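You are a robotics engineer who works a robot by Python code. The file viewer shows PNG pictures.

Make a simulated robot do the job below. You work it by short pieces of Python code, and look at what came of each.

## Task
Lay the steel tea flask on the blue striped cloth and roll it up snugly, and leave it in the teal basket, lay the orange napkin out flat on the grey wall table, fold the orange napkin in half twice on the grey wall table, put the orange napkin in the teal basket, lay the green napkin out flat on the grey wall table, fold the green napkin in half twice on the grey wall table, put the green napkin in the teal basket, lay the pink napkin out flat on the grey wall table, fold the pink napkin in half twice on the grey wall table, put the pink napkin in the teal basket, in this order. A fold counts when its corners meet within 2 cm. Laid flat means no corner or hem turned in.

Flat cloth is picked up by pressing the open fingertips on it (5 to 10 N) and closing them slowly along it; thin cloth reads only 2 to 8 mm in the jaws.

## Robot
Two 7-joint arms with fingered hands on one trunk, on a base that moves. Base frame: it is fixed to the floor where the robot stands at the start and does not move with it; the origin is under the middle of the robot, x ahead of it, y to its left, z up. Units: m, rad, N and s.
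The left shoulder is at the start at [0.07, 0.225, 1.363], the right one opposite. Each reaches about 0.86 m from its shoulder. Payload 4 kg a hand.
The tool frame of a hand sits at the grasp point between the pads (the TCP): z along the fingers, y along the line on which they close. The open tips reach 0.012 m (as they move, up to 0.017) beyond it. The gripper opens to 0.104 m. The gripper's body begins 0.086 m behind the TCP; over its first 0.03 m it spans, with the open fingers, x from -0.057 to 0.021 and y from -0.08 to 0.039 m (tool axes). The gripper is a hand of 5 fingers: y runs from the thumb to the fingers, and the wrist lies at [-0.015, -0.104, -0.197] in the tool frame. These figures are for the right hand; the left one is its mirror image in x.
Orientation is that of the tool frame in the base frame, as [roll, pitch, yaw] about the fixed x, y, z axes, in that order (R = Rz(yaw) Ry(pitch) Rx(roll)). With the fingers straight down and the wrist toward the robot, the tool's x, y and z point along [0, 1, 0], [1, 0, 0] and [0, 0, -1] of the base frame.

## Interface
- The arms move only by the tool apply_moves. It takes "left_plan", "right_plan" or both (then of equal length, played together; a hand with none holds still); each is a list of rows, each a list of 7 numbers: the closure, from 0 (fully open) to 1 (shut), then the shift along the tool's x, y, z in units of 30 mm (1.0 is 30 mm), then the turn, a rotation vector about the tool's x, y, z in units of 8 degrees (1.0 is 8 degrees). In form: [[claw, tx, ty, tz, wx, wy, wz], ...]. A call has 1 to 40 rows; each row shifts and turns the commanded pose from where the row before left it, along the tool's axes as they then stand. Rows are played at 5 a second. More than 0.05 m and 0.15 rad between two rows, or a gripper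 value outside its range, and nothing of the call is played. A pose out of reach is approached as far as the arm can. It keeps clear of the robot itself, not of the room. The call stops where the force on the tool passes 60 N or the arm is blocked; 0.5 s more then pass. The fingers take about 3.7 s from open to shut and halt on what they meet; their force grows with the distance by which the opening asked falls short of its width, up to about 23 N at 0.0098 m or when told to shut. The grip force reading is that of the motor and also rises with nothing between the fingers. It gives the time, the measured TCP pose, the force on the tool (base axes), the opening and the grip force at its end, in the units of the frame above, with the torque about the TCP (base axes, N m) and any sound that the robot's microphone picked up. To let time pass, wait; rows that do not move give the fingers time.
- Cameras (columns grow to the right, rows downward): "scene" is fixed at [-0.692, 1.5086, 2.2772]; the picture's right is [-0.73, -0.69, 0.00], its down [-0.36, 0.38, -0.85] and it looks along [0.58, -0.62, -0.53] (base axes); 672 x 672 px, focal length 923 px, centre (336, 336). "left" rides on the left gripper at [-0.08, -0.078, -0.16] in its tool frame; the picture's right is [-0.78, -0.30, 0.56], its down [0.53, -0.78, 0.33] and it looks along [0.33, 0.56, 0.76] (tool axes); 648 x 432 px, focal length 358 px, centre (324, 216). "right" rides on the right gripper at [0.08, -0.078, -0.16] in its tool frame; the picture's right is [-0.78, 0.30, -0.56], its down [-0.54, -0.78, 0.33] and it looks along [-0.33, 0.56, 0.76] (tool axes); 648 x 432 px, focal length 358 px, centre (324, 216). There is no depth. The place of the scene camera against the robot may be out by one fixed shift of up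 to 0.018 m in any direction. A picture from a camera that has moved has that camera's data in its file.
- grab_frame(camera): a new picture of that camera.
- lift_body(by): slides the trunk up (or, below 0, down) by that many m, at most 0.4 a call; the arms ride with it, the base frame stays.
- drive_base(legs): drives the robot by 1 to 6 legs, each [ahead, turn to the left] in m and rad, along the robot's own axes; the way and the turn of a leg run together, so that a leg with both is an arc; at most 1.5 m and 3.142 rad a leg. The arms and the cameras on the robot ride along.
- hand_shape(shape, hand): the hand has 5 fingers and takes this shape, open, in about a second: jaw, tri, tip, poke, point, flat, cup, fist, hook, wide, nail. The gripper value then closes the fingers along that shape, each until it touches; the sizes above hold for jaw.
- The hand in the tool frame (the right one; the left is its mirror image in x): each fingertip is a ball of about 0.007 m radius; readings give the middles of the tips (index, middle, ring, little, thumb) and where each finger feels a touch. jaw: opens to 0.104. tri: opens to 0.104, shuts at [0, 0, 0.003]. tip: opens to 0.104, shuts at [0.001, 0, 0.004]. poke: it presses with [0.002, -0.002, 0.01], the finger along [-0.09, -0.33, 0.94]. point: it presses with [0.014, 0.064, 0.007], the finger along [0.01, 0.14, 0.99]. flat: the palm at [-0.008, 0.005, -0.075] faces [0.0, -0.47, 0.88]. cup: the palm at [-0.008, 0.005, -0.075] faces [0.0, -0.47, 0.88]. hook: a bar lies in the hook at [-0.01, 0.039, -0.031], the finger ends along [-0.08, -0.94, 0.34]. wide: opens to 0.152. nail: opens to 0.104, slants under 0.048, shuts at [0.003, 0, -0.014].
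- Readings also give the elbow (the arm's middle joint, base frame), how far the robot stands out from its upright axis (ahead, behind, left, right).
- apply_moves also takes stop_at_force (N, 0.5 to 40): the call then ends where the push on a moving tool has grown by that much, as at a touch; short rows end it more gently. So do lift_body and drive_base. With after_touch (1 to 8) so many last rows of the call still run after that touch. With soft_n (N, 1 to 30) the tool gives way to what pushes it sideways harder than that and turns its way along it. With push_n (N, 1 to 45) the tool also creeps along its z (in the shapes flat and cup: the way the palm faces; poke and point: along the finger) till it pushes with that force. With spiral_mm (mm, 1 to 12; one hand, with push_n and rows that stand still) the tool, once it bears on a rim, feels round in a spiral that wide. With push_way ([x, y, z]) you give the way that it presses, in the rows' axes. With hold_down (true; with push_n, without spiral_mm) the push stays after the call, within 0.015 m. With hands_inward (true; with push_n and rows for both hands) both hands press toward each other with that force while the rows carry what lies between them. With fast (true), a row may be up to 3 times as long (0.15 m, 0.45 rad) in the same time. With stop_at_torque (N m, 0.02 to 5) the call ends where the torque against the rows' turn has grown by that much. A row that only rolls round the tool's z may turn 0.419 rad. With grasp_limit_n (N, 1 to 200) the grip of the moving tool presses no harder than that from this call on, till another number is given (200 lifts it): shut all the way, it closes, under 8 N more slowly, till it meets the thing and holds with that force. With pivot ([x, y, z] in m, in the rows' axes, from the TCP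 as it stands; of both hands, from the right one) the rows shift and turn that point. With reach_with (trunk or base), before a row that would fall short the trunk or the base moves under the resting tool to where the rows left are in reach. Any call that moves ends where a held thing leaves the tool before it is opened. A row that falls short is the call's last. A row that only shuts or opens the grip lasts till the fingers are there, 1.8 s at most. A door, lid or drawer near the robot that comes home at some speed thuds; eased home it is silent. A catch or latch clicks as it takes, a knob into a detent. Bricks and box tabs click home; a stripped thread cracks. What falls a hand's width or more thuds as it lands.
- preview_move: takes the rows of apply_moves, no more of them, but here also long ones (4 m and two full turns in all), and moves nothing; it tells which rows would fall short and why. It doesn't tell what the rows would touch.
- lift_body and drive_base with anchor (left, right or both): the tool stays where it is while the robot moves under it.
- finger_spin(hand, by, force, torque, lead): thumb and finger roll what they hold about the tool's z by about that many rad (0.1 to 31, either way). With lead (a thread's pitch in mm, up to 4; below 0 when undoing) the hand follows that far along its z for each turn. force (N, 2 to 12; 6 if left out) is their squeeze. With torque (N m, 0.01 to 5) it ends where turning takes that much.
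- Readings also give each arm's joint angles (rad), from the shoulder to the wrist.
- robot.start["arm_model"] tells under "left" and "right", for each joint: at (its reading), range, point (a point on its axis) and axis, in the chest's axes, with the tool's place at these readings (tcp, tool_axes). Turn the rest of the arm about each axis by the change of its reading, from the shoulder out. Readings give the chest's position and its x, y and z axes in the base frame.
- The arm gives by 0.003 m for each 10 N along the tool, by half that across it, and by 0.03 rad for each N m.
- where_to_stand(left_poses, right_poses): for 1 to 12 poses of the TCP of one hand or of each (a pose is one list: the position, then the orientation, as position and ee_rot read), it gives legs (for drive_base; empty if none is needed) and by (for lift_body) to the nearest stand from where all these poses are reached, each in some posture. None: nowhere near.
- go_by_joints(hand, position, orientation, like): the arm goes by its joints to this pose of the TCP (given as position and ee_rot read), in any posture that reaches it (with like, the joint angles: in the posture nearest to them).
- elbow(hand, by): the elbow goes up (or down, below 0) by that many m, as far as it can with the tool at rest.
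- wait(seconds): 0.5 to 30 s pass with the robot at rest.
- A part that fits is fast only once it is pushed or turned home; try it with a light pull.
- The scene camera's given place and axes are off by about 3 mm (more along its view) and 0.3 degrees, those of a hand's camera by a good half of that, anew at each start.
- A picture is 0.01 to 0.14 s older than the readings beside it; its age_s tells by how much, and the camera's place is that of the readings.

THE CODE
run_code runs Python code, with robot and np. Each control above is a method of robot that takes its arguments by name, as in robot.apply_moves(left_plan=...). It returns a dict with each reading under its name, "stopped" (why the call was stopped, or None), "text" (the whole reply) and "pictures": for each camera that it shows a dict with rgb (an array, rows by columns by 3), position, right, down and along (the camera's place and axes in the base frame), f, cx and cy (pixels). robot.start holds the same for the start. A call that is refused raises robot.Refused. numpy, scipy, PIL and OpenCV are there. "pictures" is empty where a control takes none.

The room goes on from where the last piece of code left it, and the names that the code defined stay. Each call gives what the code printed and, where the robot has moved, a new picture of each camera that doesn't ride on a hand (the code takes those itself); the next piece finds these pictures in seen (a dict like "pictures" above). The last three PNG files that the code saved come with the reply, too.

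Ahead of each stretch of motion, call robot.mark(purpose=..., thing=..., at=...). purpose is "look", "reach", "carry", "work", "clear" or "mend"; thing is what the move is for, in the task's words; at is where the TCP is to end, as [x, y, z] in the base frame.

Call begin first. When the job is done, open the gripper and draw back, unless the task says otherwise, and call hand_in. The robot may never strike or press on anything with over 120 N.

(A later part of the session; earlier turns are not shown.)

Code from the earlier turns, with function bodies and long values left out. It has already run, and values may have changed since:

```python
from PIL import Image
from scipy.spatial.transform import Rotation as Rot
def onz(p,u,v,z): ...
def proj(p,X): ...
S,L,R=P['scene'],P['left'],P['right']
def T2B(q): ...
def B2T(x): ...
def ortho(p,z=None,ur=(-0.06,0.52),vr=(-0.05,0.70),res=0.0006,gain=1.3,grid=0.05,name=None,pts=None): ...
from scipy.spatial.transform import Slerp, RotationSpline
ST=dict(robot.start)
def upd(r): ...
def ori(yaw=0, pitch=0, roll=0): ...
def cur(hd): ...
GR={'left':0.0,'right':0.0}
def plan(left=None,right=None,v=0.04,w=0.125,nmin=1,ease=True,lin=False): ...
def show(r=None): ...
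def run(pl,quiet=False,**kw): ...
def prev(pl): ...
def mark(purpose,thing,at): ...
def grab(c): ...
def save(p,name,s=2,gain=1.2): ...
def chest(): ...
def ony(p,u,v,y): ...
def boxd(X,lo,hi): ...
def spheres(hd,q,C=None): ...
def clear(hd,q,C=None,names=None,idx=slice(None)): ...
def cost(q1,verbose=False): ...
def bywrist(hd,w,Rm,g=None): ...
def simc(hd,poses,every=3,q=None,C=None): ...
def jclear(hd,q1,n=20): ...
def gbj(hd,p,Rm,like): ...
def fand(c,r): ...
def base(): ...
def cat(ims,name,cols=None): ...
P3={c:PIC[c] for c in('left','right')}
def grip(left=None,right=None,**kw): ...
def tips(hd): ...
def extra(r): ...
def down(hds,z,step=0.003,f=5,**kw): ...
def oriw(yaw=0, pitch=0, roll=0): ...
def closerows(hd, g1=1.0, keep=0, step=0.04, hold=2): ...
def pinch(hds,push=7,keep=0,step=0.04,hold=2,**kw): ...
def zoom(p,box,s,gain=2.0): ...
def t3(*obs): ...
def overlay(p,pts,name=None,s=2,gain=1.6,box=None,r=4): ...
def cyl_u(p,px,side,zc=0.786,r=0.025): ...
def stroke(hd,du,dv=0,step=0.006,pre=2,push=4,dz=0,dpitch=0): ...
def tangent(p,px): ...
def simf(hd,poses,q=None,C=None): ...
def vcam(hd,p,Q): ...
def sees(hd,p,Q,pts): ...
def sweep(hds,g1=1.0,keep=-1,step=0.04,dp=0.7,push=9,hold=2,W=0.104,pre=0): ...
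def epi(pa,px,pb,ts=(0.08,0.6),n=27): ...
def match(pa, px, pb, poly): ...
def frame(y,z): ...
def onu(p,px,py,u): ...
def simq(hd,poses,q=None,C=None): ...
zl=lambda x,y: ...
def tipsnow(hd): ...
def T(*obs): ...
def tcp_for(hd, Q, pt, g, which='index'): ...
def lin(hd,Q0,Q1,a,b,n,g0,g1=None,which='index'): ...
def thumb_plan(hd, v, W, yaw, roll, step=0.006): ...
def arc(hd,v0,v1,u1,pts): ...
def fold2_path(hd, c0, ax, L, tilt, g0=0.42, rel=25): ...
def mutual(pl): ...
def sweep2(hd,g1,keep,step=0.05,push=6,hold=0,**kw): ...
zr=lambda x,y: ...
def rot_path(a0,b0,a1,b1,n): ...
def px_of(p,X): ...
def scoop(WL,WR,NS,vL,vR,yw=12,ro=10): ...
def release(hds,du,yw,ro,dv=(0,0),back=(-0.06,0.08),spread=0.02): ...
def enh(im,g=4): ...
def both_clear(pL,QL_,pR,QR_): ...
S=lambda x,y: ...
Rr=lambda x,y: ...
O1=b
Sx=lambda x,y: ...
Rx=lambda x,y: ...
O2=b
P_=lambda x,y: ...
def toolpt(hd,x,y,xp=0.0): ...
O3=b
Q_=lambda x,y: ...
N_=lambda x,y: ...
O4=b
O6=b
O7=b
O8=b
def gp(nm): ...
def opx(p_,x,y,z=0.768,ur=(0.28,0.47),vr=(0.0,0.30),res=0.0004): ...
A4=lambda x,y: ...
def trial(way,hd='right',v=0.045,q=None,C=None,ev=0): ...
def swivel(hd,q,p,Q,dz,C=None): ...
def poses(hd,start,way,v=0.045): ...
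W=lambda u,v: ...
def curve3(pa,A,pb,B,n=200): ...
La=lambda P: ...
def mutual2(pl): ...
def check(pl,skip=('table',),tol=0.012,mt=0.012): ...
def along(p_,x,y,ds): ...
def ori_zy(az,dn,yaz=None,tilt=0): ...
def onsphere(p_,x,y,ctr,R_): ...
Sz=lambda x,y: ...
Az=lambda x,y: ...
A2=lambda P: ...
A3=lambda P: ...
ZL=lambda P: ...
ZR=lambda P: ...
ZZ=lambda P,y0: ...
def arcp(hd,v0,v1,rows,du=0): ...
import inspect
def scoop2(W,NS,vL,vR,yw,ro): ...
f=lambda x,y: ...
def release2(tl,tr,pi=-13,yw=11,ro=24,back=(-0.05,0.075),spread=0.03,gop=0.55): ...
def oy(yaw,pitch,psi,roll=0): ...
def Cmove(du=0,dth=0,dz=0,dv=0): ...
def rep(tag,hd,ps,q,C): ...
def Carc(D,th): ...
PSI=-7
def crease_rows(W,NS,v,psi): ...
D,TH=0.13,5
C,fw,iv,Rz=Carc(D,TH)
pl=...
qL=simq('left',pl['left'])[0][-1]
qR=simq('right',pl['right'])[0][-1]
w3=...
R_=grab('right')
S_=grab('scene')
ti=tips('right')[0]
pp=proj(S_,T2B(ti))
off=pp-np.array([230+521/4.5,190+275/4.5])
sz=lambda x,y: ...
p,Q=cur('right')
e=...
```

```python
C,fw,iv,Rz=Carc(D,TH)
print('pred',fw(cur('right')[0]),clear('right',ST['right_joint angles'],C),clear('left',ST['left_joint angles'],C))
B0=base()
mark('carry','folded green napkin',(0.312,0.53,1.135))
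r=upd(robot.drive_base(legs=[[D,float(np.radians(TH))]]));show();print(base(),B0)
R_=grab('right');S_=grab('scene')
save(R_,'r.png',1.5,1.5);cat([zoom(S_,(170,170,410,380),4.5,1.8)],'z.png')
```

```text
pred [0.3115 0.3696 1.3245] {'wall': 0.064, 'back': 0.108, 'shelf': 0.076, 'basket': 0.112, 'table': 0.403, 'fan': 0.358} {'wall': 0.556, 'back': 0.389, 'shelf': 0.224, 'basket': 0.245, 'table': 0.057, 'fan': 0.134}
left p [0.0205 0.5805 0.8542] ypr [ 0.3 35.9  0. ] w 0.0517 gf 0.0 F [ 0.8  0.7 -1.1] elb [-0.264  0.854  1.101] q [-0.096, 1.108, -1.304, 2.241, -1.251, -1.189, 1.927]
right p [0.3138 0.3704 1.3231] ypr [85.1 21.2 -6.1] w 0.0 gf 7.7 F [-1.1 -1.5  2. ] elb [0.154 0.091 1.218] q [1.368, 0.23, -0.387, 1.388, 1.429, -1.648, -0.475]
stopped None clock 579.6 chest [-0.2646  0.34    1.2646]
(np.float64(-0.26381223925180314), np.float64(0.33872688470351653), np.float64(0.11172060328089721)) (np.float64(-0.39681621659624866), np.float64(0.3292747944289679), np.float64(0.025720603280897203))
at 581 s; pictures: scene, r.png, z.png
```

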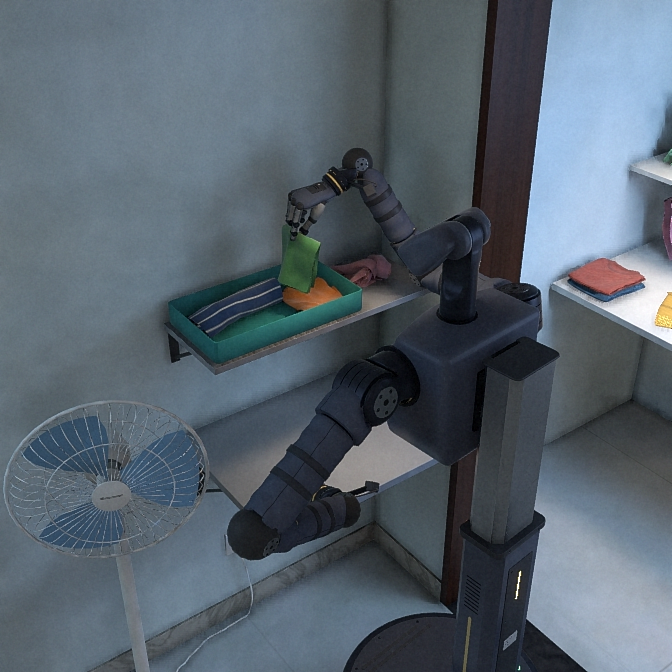

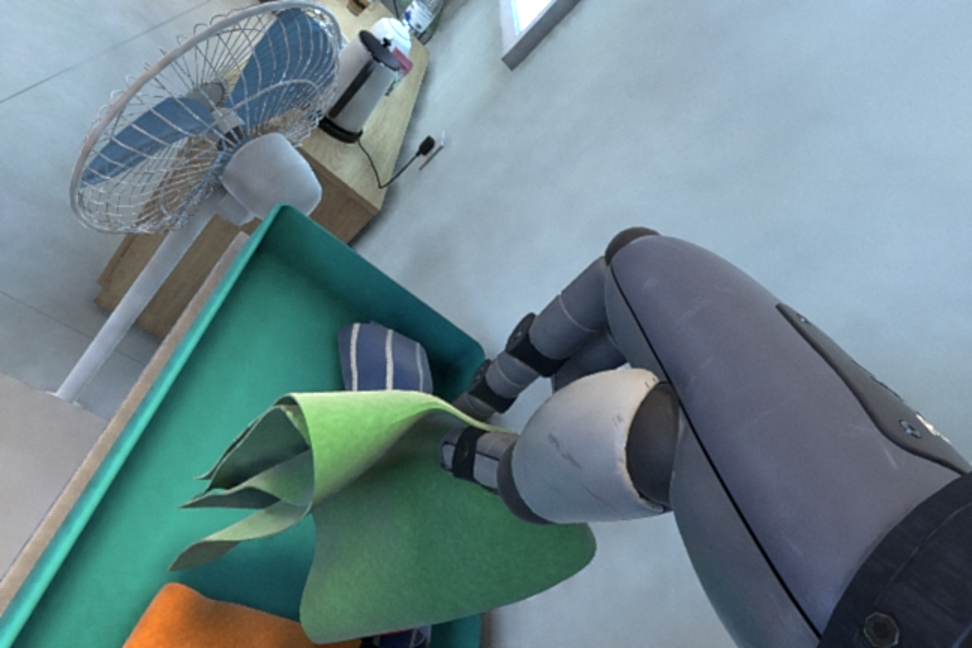

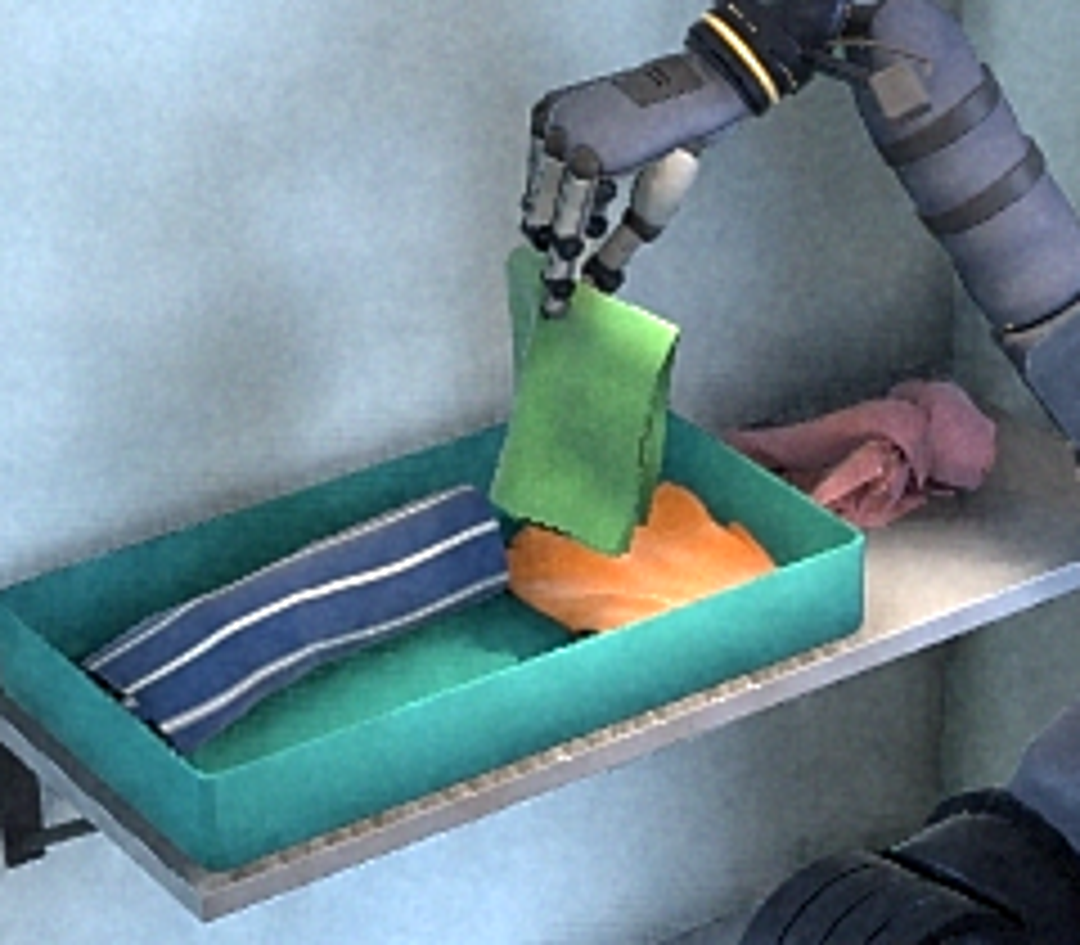

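```python
pl=plan(right=[((0.312,0.380,1.265),oy(90,19,PSI)),((0.311,0.396,1.249),oy(90,17,PSI)),((0.310,0.426,1.238),oy(90,14,PSI)),((0.310,0.458,1.217),oy(90,9,PSI))],v=0.014)
ok=check(pl,skip=('table','basket'))
if ok and prev(pl):
    mark('carry','folded green napkin',(0.31,0.525,1.137))
    r=run(pl)
    R_=grab('right');S_=grab('scene')
    save(R_,'r.png',1.5,1.5);cat([zoom(S_,(170,190,390,380),5,1.8)],'z.png')
```

```text
right 12 err 0.0001 elb [0.145 0.146 1.194] {'shelf': 0.05, 'basket': 0.024} q [ 1.31  0.07 -0.61  1.29  1.26 -1.58 -0.54] |q6|max 1.64
between arms 0.379
OK
12 rows: ['every row is in reach']
left p [0.0192 0.58   0.8548] ypr [ 0.3 36.   0. ] w 0.0517 gf 0.2 F [ 2.7 -0.7 -2.2] elb [-0.264  0.855  1.1  ] q [-0.096, 1.11, -1.304, 2.243, -1.25, -1.189, 1.925]
right p [0.3088 0.4569 1.2187] ypr [88.9  9.4 -7.1] w 0.0 gf 7.8 F [-1.7 -3.5 -0.2] elb [0.154 0.124 1.206] q [1.349, 0.148, -0.721, 1.333, 1.361, -1.499, -0.496]
stopped None clock 586.9 chest [-0.2664  0.3394  1.2638]
 err right [-0.0012 -0.0011  0.0017] 0.4
at 587 s; pictures: scene, r.png, z.png
```

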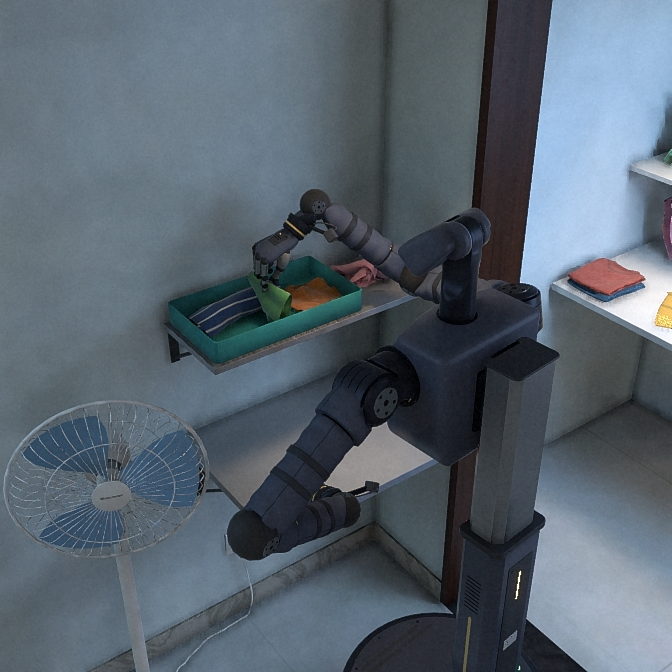

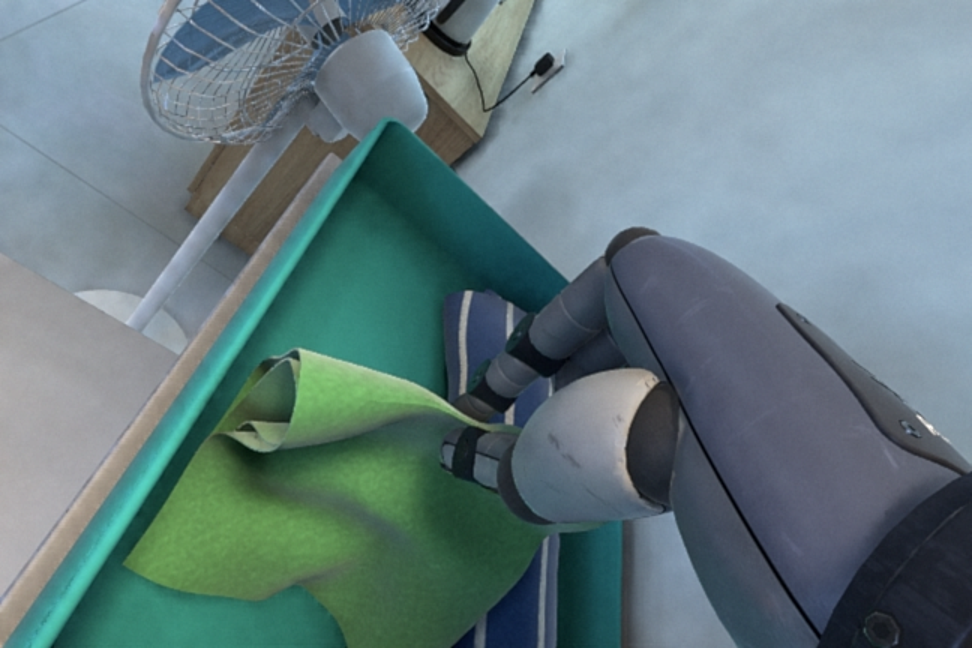

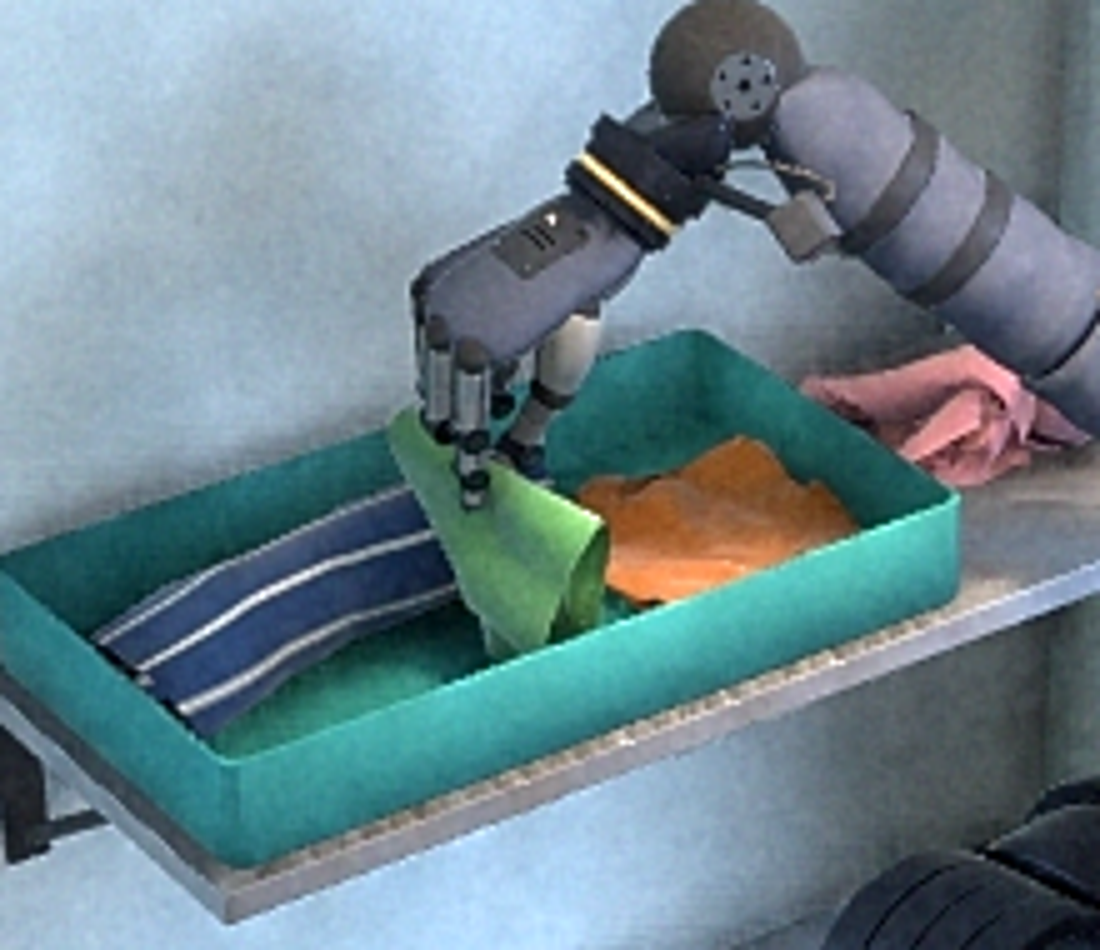

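```python
show()
R_=grab('right');S_=grab('scene')
print('corner',B2T(onz(R_,*f(125,565),1.118)).round(3),'hem',B2T(onz(R_,*f(260,600),1.118)).round(3))
cat([zoom(R_,(60,210,300,432),4,2.2),zoom(S_,(235,265,315,339),12,2.2)],'z.png')
ortho(R_,z=1.116,ur=(0.2,0.48),vr=(0.33,0.68),res=0.0004,gain=1.8,grid=0.05,name='o.png')
```

```text
left p [0.0192 0.58   0.8548] ypr [ 0.3 36.   0. ] w 0.0517 gf 0.2 F [ 2.7 -0.7 -2.2] elb [-0.264  0.855  1.1  ] q [-0.096, 1.11, -1.304, 2.243, -1.25, -1.189, 1.925]
right p [0.3088 0.4569 1.2187] ypr [88.9  9.4 -7.1] w 0.0 gf 7.8 F [-1.7 -3.5 -0.2] elb [0.154 0.124 1.206] q [1.349, 0.148, -0.721, 1.333, 1.361, -1.499, -0.496]
stopped None clock 586.9 chest [-0.2664  0.3394  1.2638]
corner [0.249 0.396 1.118] hem [0.299 0.402 1.118]
at 587 s; pictures: z.png, o.png
```

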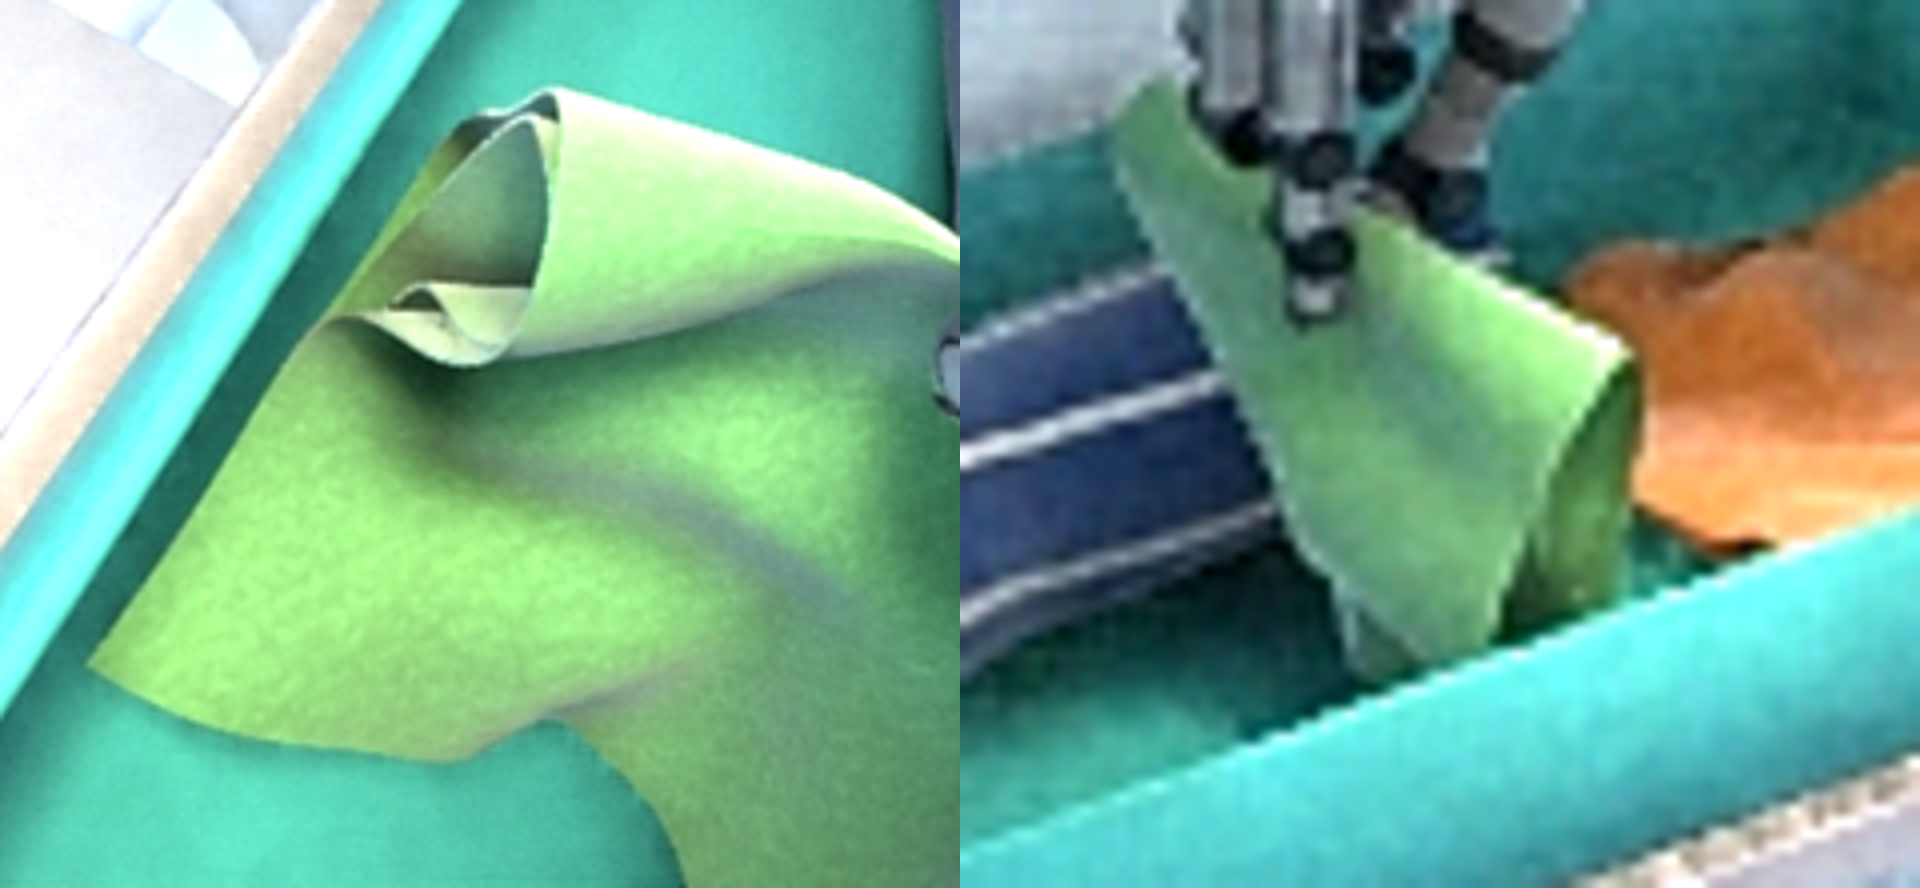

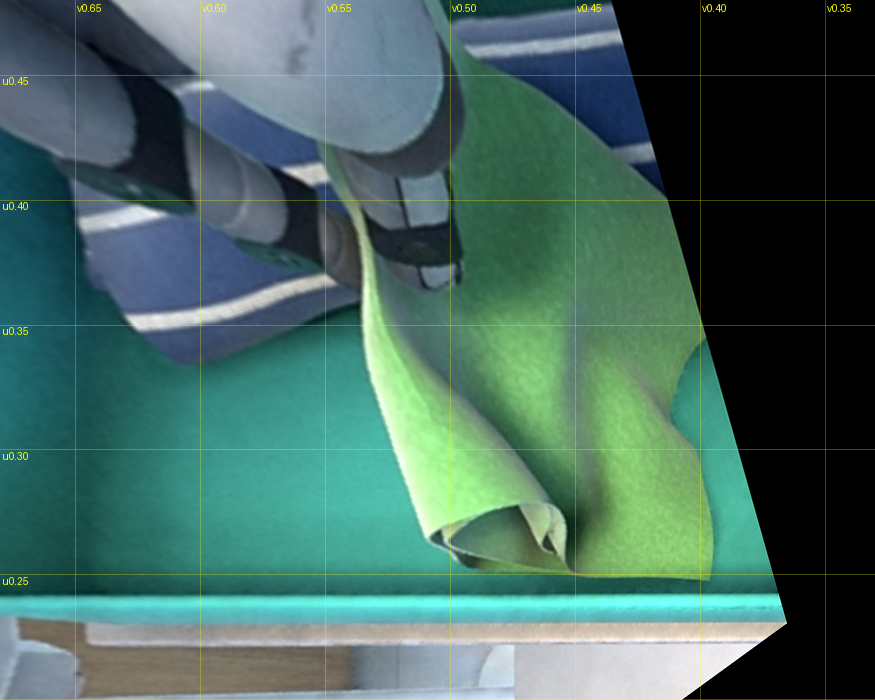

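```python
pl=plan(right=[((0.3085,0.493,1.192),oy(90,3,PSI)),((0.308,0.523,1.160),oy(90,-5,PSI)),((0.308,0.536,1.138),oy(90,-11,PSI))],v=0.014)
ok=check(pl,skip=('table','basket','shelf'))
if ok and prev(pl):
    mark('carry','folded green napkin',(0.308,0.536,1.138))
    r=run(pl);print(tips('right'))
    R_=grab('right');S_=grab('scene')
    save(R_,'r.png',1.5,1.5);cat([zoom(S_,(170,210,370,380),5,1.8)],'z.png')
```

```text
right 10 err 0.0 elb [0.132 0.233 1.244] {'shelf': 0.005, 'basket': -0.031} q [ 1.47 -0.18 -0.97  0.86  1.21 -1.51 -0.58] |q6|max 1.51
between arms 0.306
OK
10 rows: ['every row is in reach']
left p [0.0191 0.5801 0.8549] ypr [ 0.3 36.   0. ] w 0.0517 gf 0.1 F [ 1.5 -0.3 -1.6] elb [-0.264  0.854  1.101] q [-0.096, 1.108, -1.304, 2.239, -1.251, -1.189, 1.927]
right p [0.3074 0.5358 1.1378] ypr [ 91.5 -11.1  -6.7] w 0.0 gf 7.9 F [-0.1 -1.2  0.5] elb [0.146 0.215 1.265] q [1.548, -0.113, -1.171, 0.916, 1.419, -1.422, -0.52]
stopped None clock 589.6 chest [-0.2664  0.3394  1.265 ]
 err right [-0.0006 -0.0002 -0.0002] 0.2
[[0.306  0.5413 1.1318]
 [0.3088 0.5447 1.1972]
 [0.3239 0.5441 1.2053]
 [0.3356 0.5454 1.2125]
 [0.307  0.5273 1.135 ]]
at 590 s; pictures: scene, r.png, z.png
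```

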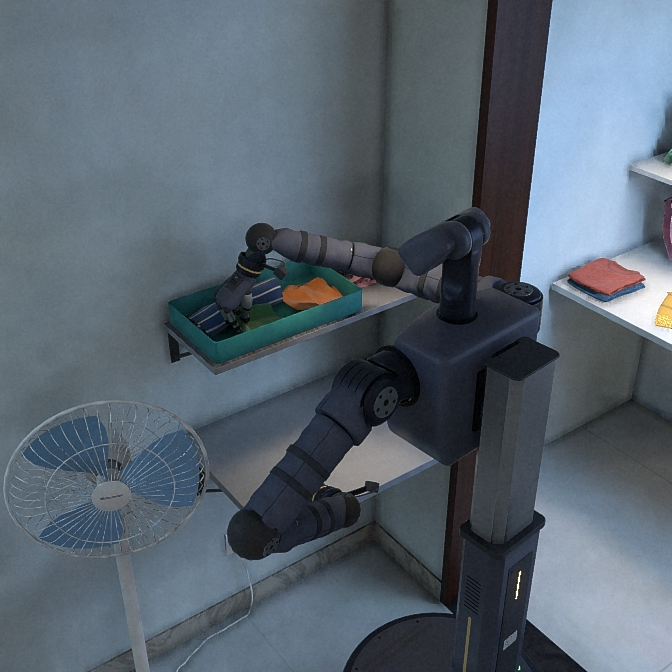

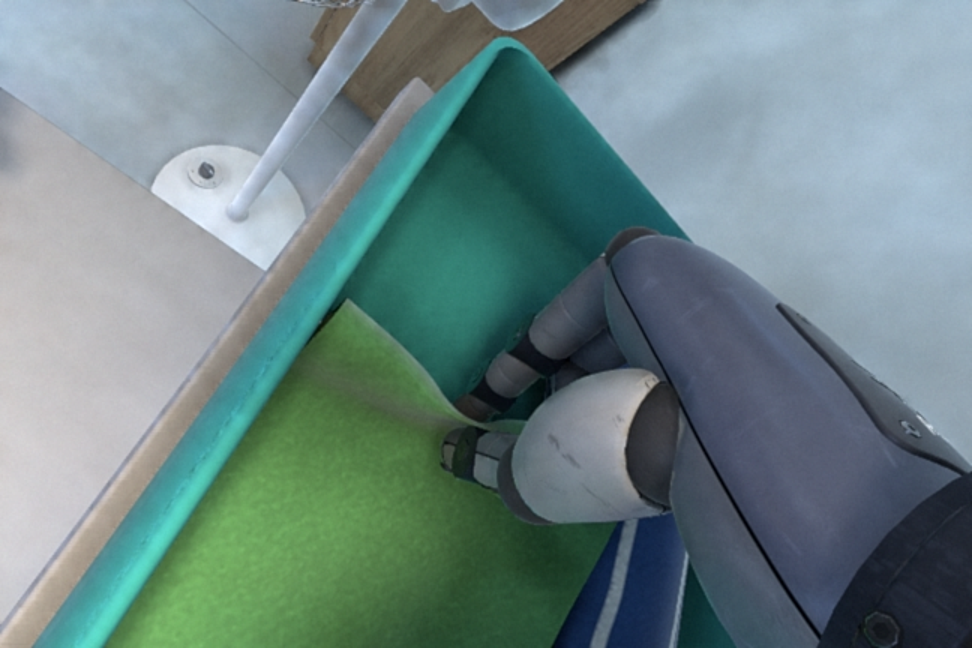

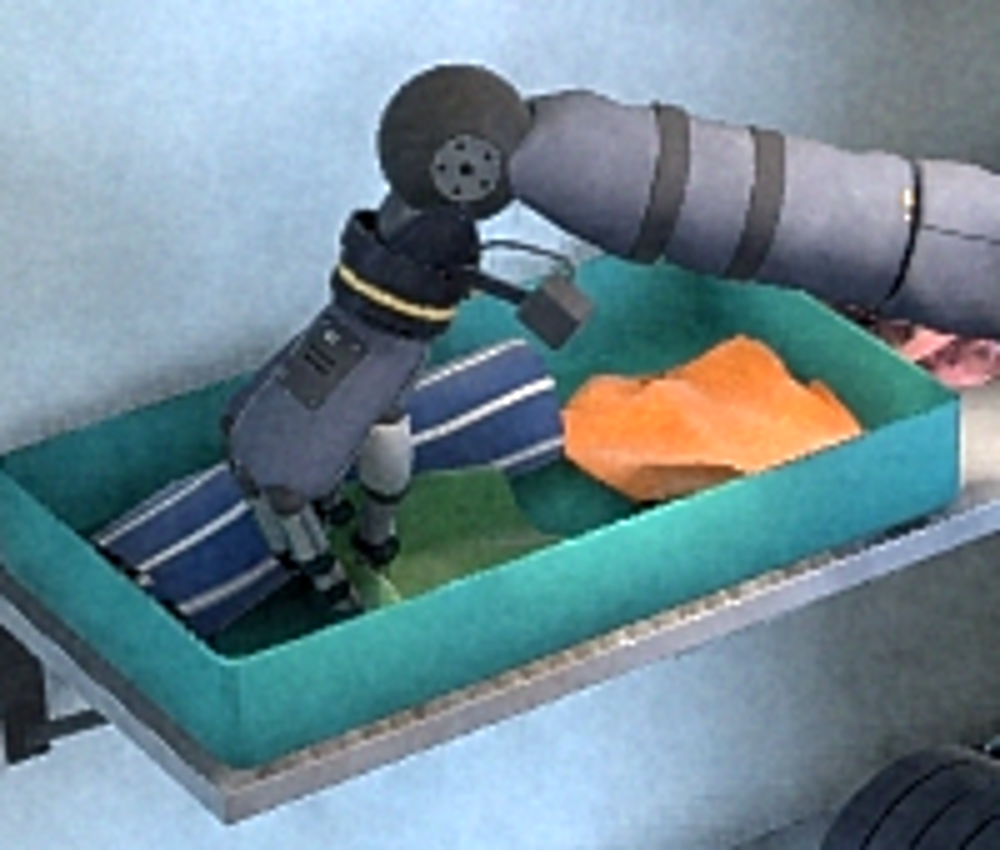

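```python
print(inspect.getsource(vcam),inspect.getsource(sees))
p,Q=cur('right')
rel=[(p,Q,0.88),(p+[0,0.004,0.001],Q,0.82),(p+[0,0.008,0.003],Q,0.76),(p+[0,0.012,0.008],Q,0.70),(p+[0,0.013,0.02],Q,0.66),(p+[0,0.012,0.04],Q,0.62)]
pts=np.array([(0.245,0.42,1.12),(0.245,0.555,1.12),(0.375,0.42,1.13),(0.375,0.555,1.14)])
for tp,o in (((0.32,0.45,1.235),ori(55,-14,-3)),((0.33,0.44,1.24),ori(45,-18,0)),((0.32,0.42,1.24),ori(50,-20,0)),((0.31,0.42,1.24),ori(60,-18,8))):
    cam=vcam('right',np.array(tp),o);print(tp,B2T(cam['position']).round(3),proj(cam,T2B(pts)).round(0).tolist())
    q=simq('right',rel)[0][-1];rep('','right',poses('right',rel[-1][:2],[(tp,o)]),q,None)
```

```text
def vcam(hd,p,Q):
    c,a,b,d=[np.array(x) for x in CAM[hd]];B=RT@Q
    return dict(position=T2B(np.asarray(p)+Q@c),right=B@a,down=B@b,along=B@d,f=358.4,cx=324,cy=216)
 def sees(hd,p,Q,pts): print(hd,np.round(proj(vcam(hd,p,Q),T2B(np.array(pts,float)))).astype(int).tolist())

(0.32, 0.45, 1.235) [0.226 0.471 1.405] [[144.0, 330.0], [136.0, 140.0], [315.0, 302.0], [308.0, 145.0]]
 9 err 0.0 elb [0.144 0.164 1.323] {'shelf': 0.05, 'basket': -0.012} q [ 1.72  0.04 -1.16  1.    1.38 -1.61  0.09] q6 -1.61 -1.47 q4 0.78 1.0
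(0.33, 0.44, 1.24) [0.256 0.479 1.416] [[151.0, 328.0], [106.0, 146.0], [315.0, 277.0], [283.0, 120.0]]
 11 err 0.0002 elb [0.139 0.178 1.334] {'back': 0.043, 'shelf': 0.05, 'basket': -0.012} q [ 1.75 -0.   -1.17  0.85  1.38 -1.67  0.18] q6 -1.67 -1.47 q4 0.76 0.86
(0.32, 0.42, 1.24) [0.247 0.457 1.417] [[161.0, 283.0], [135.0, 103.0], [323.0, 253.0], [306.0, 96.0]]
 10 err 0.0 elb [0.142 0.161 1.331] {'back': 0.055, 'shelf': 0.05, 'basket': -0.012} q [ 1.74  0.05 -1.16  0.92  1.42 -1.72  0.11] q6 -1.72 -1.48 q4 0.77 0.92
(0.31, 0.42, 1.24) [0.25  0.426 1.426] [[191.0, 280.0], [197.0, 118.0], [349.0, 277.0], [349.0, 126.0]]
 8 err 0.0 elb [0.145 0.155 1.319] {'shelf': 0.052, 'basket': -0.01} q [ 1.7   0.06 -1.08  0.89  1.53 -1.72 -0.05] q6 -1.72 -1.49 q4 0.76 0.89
at 590 s; pictures: none, as the robot has not moved
```

```python
tp=np.array((0.315,0.43,1.24));o=ori(50,-17,3)
g0=GR['right']
rest=[]
sl=Slerp([0,1],Rot.from_matrix([Q,o]));a=rel[-1][0]
for s in (0.08,0.2,0.35,0.5,0.65,0.8,0.92,1.0):
    pp=a+(tp-a)*np.array([s,s**1.3,1-(1-s)**1.8]);rest.append((pp,sl(s).as_matrix(),0.62-0.07*s))
pl={'right':rel+rest}
if check(pl,skip=('table','basket','shelf')) and prev(pl):
    mark('clear','green napkin',tp)
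    r=run(pl)
    R_=grab('right');S_=grab('scene');GB1=R_
    save(R_,'r.png',1.5,1.5);cat([zoom(S_,(170,210,370,380),5,1.8)],'z.png')
    ortho(R_,z=1.12,ur=(0.2,0.48),vr=(0.30,0.66),res=0.0003,gain=1.8,grid=0.05,name='o.png')
```

```text
right 14 err 0.0002 elb [0.145 0.154 1.323] {'shelf': 0.004, 'basket': -0.031} q [ 1.72  0.07 -1.13  0.97  1.44 -1.68  0.15] |q6|max 1.68
between arms 0.305
OK
14 rows: ['every row is in reach']
left p [0.0191 0.5799 0.8549] ypr [ 0.3 36.   0. ] w 0.0517 gf 0.0 F [ 2.2  0.4 -2.2] elb [-0.264  0.855  1.101] q [-0.096, 1.11, -1.304, 2.241, -1.251, -1.189, 1.927]
right p [0.3147 0.4301 1.2398] ypr [ 49.8 -17.1   3. ] w 0.0471 gf 0.0 F [-1.1  1.1 -1.4] elb [0.143 0.135 1.367] q [1.88, 0.133, -1.457, 1.023, 1.747, -1.506, 0.183]
stopped None clock 593.5 chest [-0.2664  0.3391  1.2643]
 err right [-0.0003  0.0001 -0.0002] 0.2
at 593 s; pictures: scene, r.png, z.png, o.png
```

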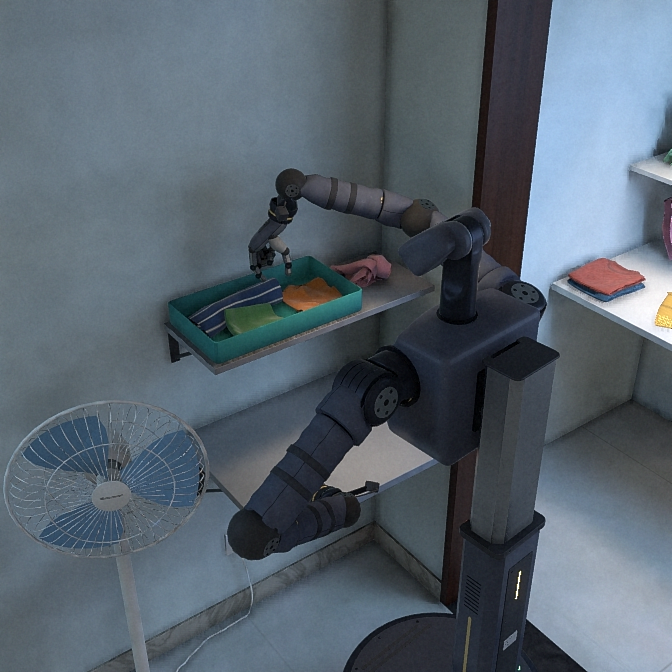

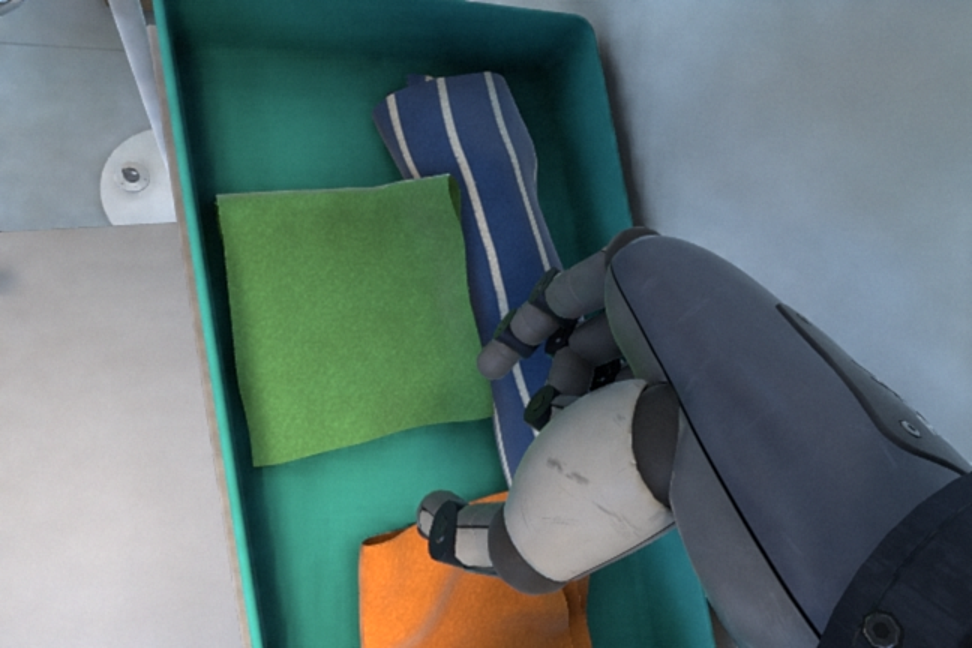

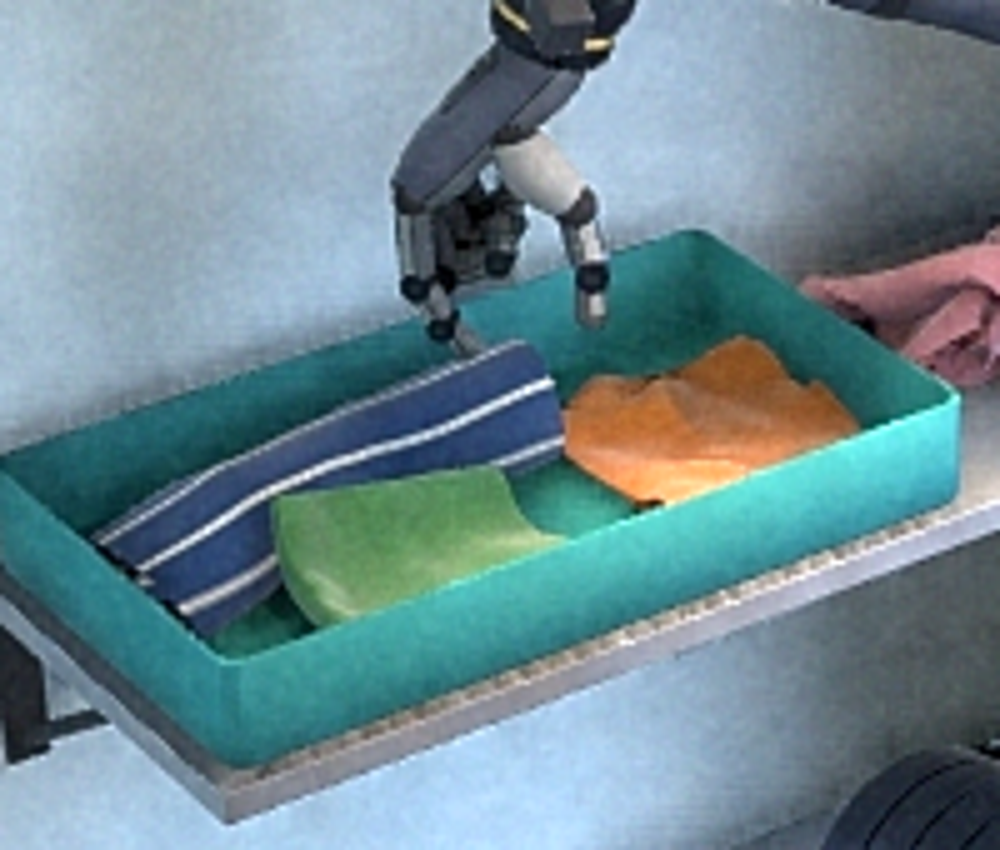

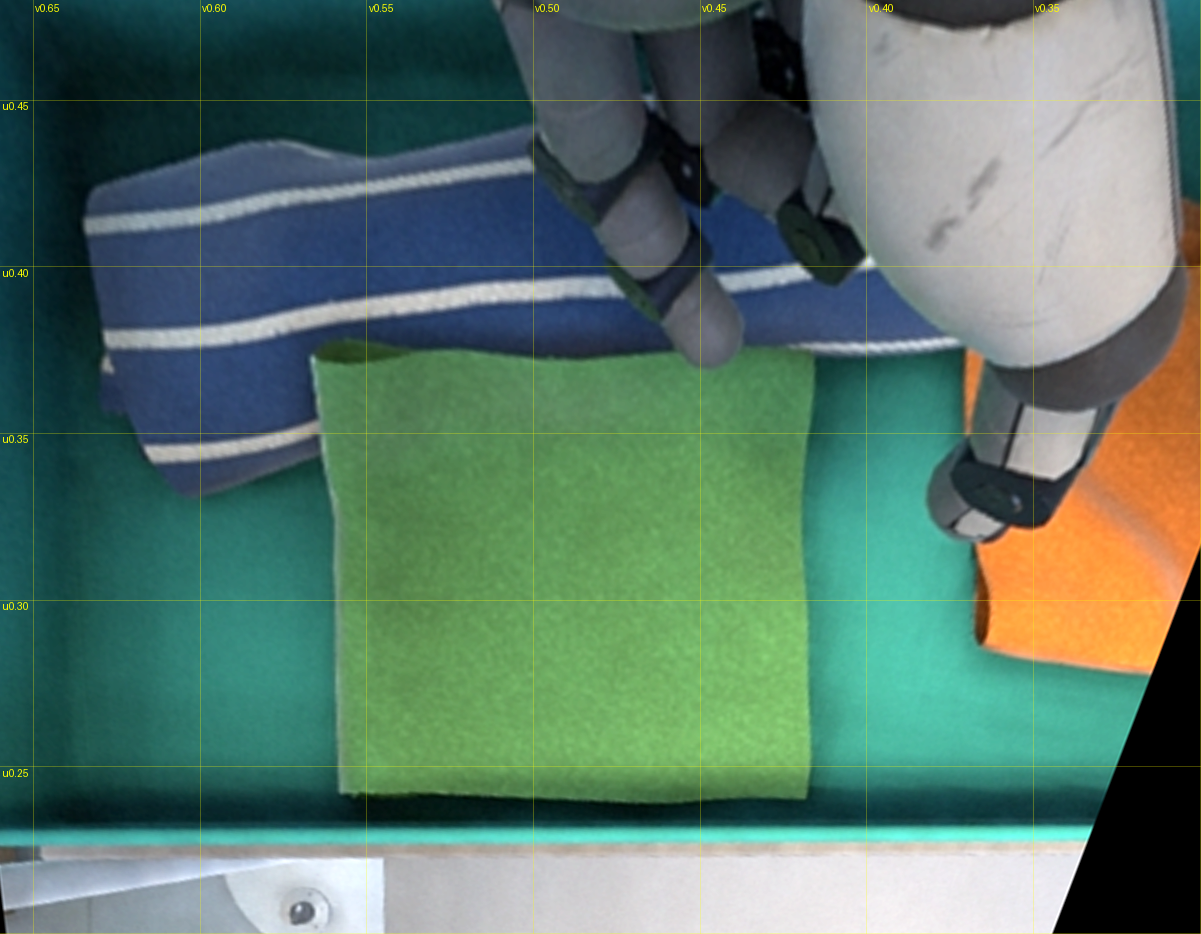

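```python
def enh2(p,box,s,lo=2,hi=99.5):
    a=p['rgb'][box[1]:box[3],box[0]:box[2]].astype(float);l,h_=np.percentile(a,[lo,hi]);a=np.clip((a-l)/(h_-l),0,1)*255
    im=Image.fromarray(a.astype(np.uint8));return im.resize((int(im.width*s),int(im.height*s)),Image.BICUBIC)
cat([enh2(GB1,(135,110,345,330),4.5)],'z.png')
for n,x in (('R',R),('P3r',P3['right']),('O1',O1),('O3',O3),('O8',O8),('O6',O6),('O7',O7),('O2',O2),('O4',O4)):
    print(n,B2T(x['position']).round(3),proj(x,T2B(np.array([(0.35,0.12,1.14),(0.42,0.04,1.14),(0.43,0.2,1.12)]))).round(0).tolist())
cat([zoom(x,(0,0,648,432),1.4,1.5) for x in (R,P3['right'],O1,O8)],'p.png',2)
```

```text
R [-0.099  0.077  1.479] [[309.0, 68.0], [364.0, 88.0], [290.0, 17.0]]
P3r [-0.079  0.151  1.165] [[577.0, 147.0], [625.0, 200.0], [518.0, 99.0]]
O1 [0.207 0.393 1.406] [[402.0, 313.0], [448.0, 279.0], [341.0, 228.0]]
O3 [0.315 0.392 1.378] [[426.0, 391.0], [475.0, 329.0], [347.0, 284.0]]
O8 [0.271 0.401 1.364] [[414.0, 347.0], [463.0, 304.0], [353.0, 241.0]]
O6 [0.327 0.439 1.366] [[416.0, 368.0], [466.0, 320.0], [366.0, 262.0]]
O7 [0.329 0.421 1.355] [[419.0, 369.0], [472.0, 318.0], [366.0, 256.0]]
O2 [0.22  0.39  1.378] [[422.0, 289.0], [466.0, 252.0], [353.0, 201.0]]
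O4 [0.35  0.414 1.28 ] [[442.0, 392.0], [500.0, 336.0], [404.0, 253.0]]
at 593 s; pictures: z.png, p.png
```

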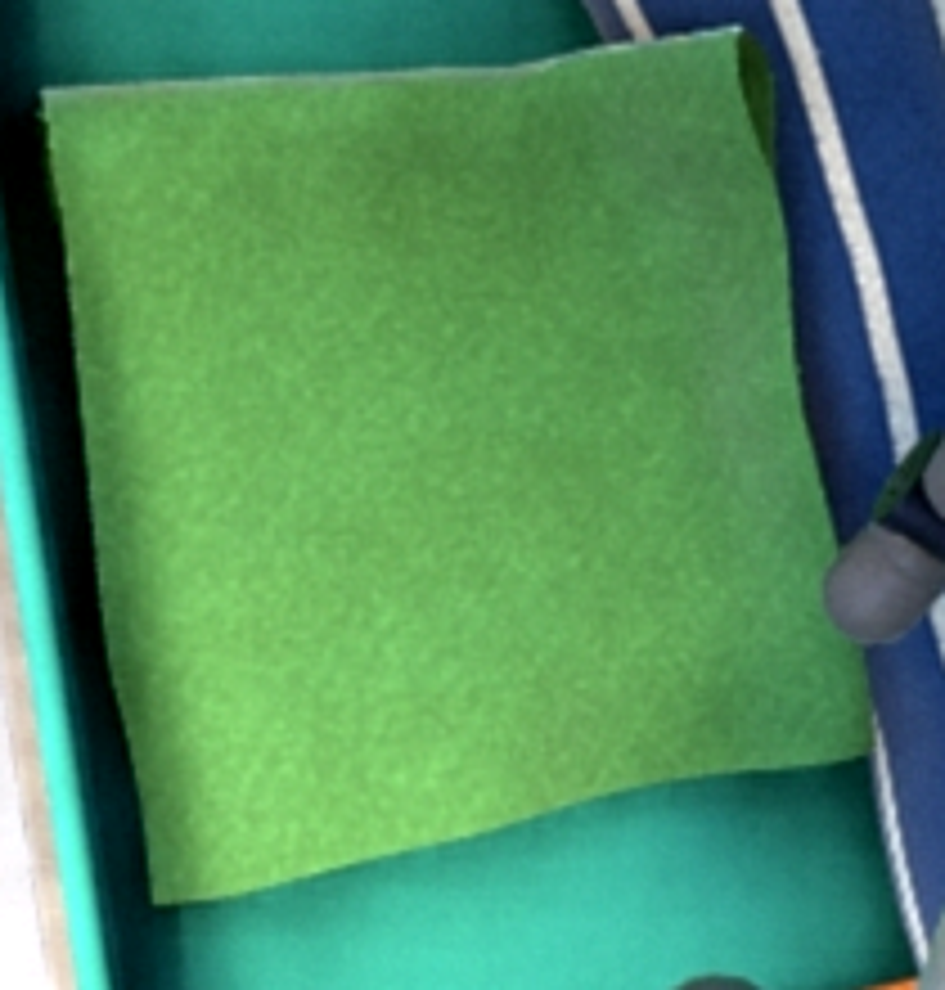

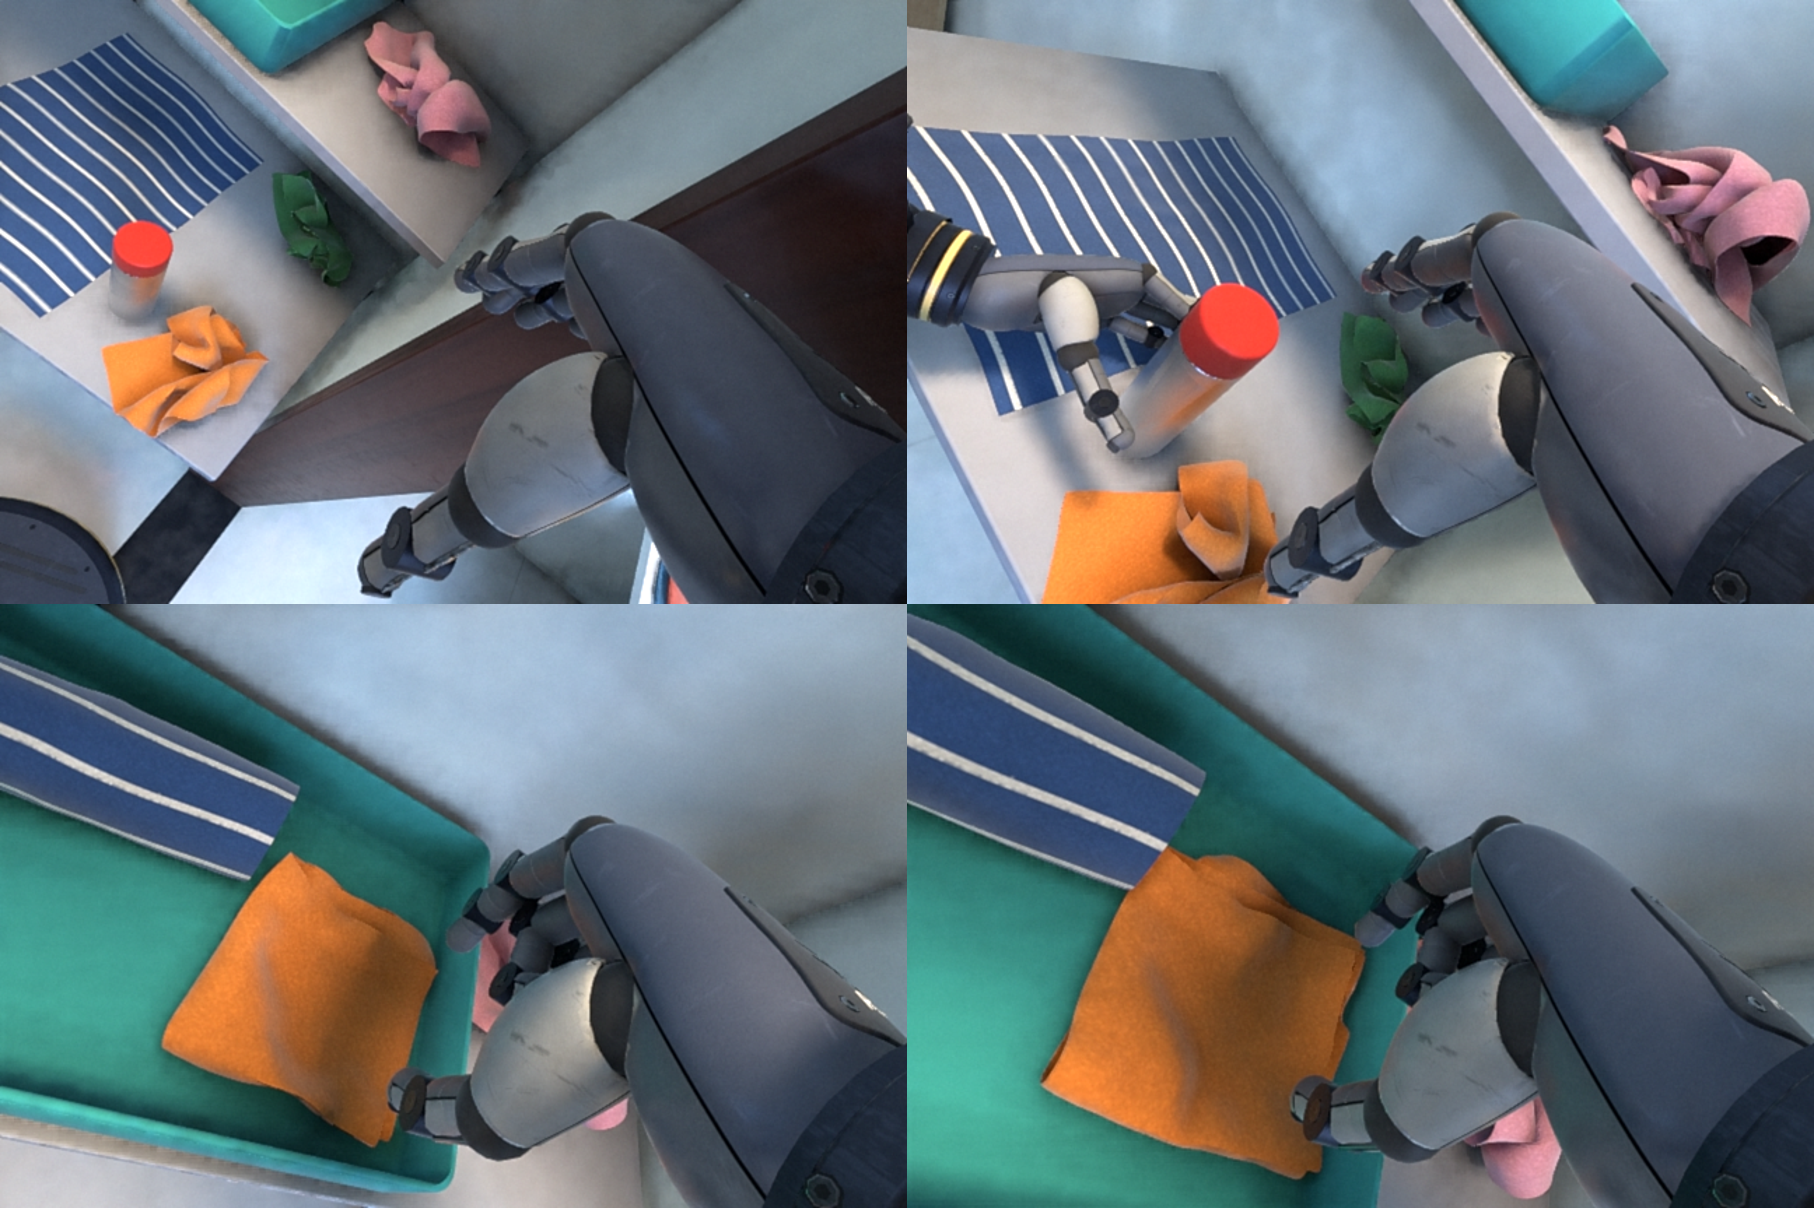

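```python
cat([enh2(R,(250,5,365,130),7),enh2(P3['right'],(490,80,648,240),5.5),enh2(S_,(325,240,400,300),12)],'z.png',2)
```

```text
at 593 s; pictures: z.png
```

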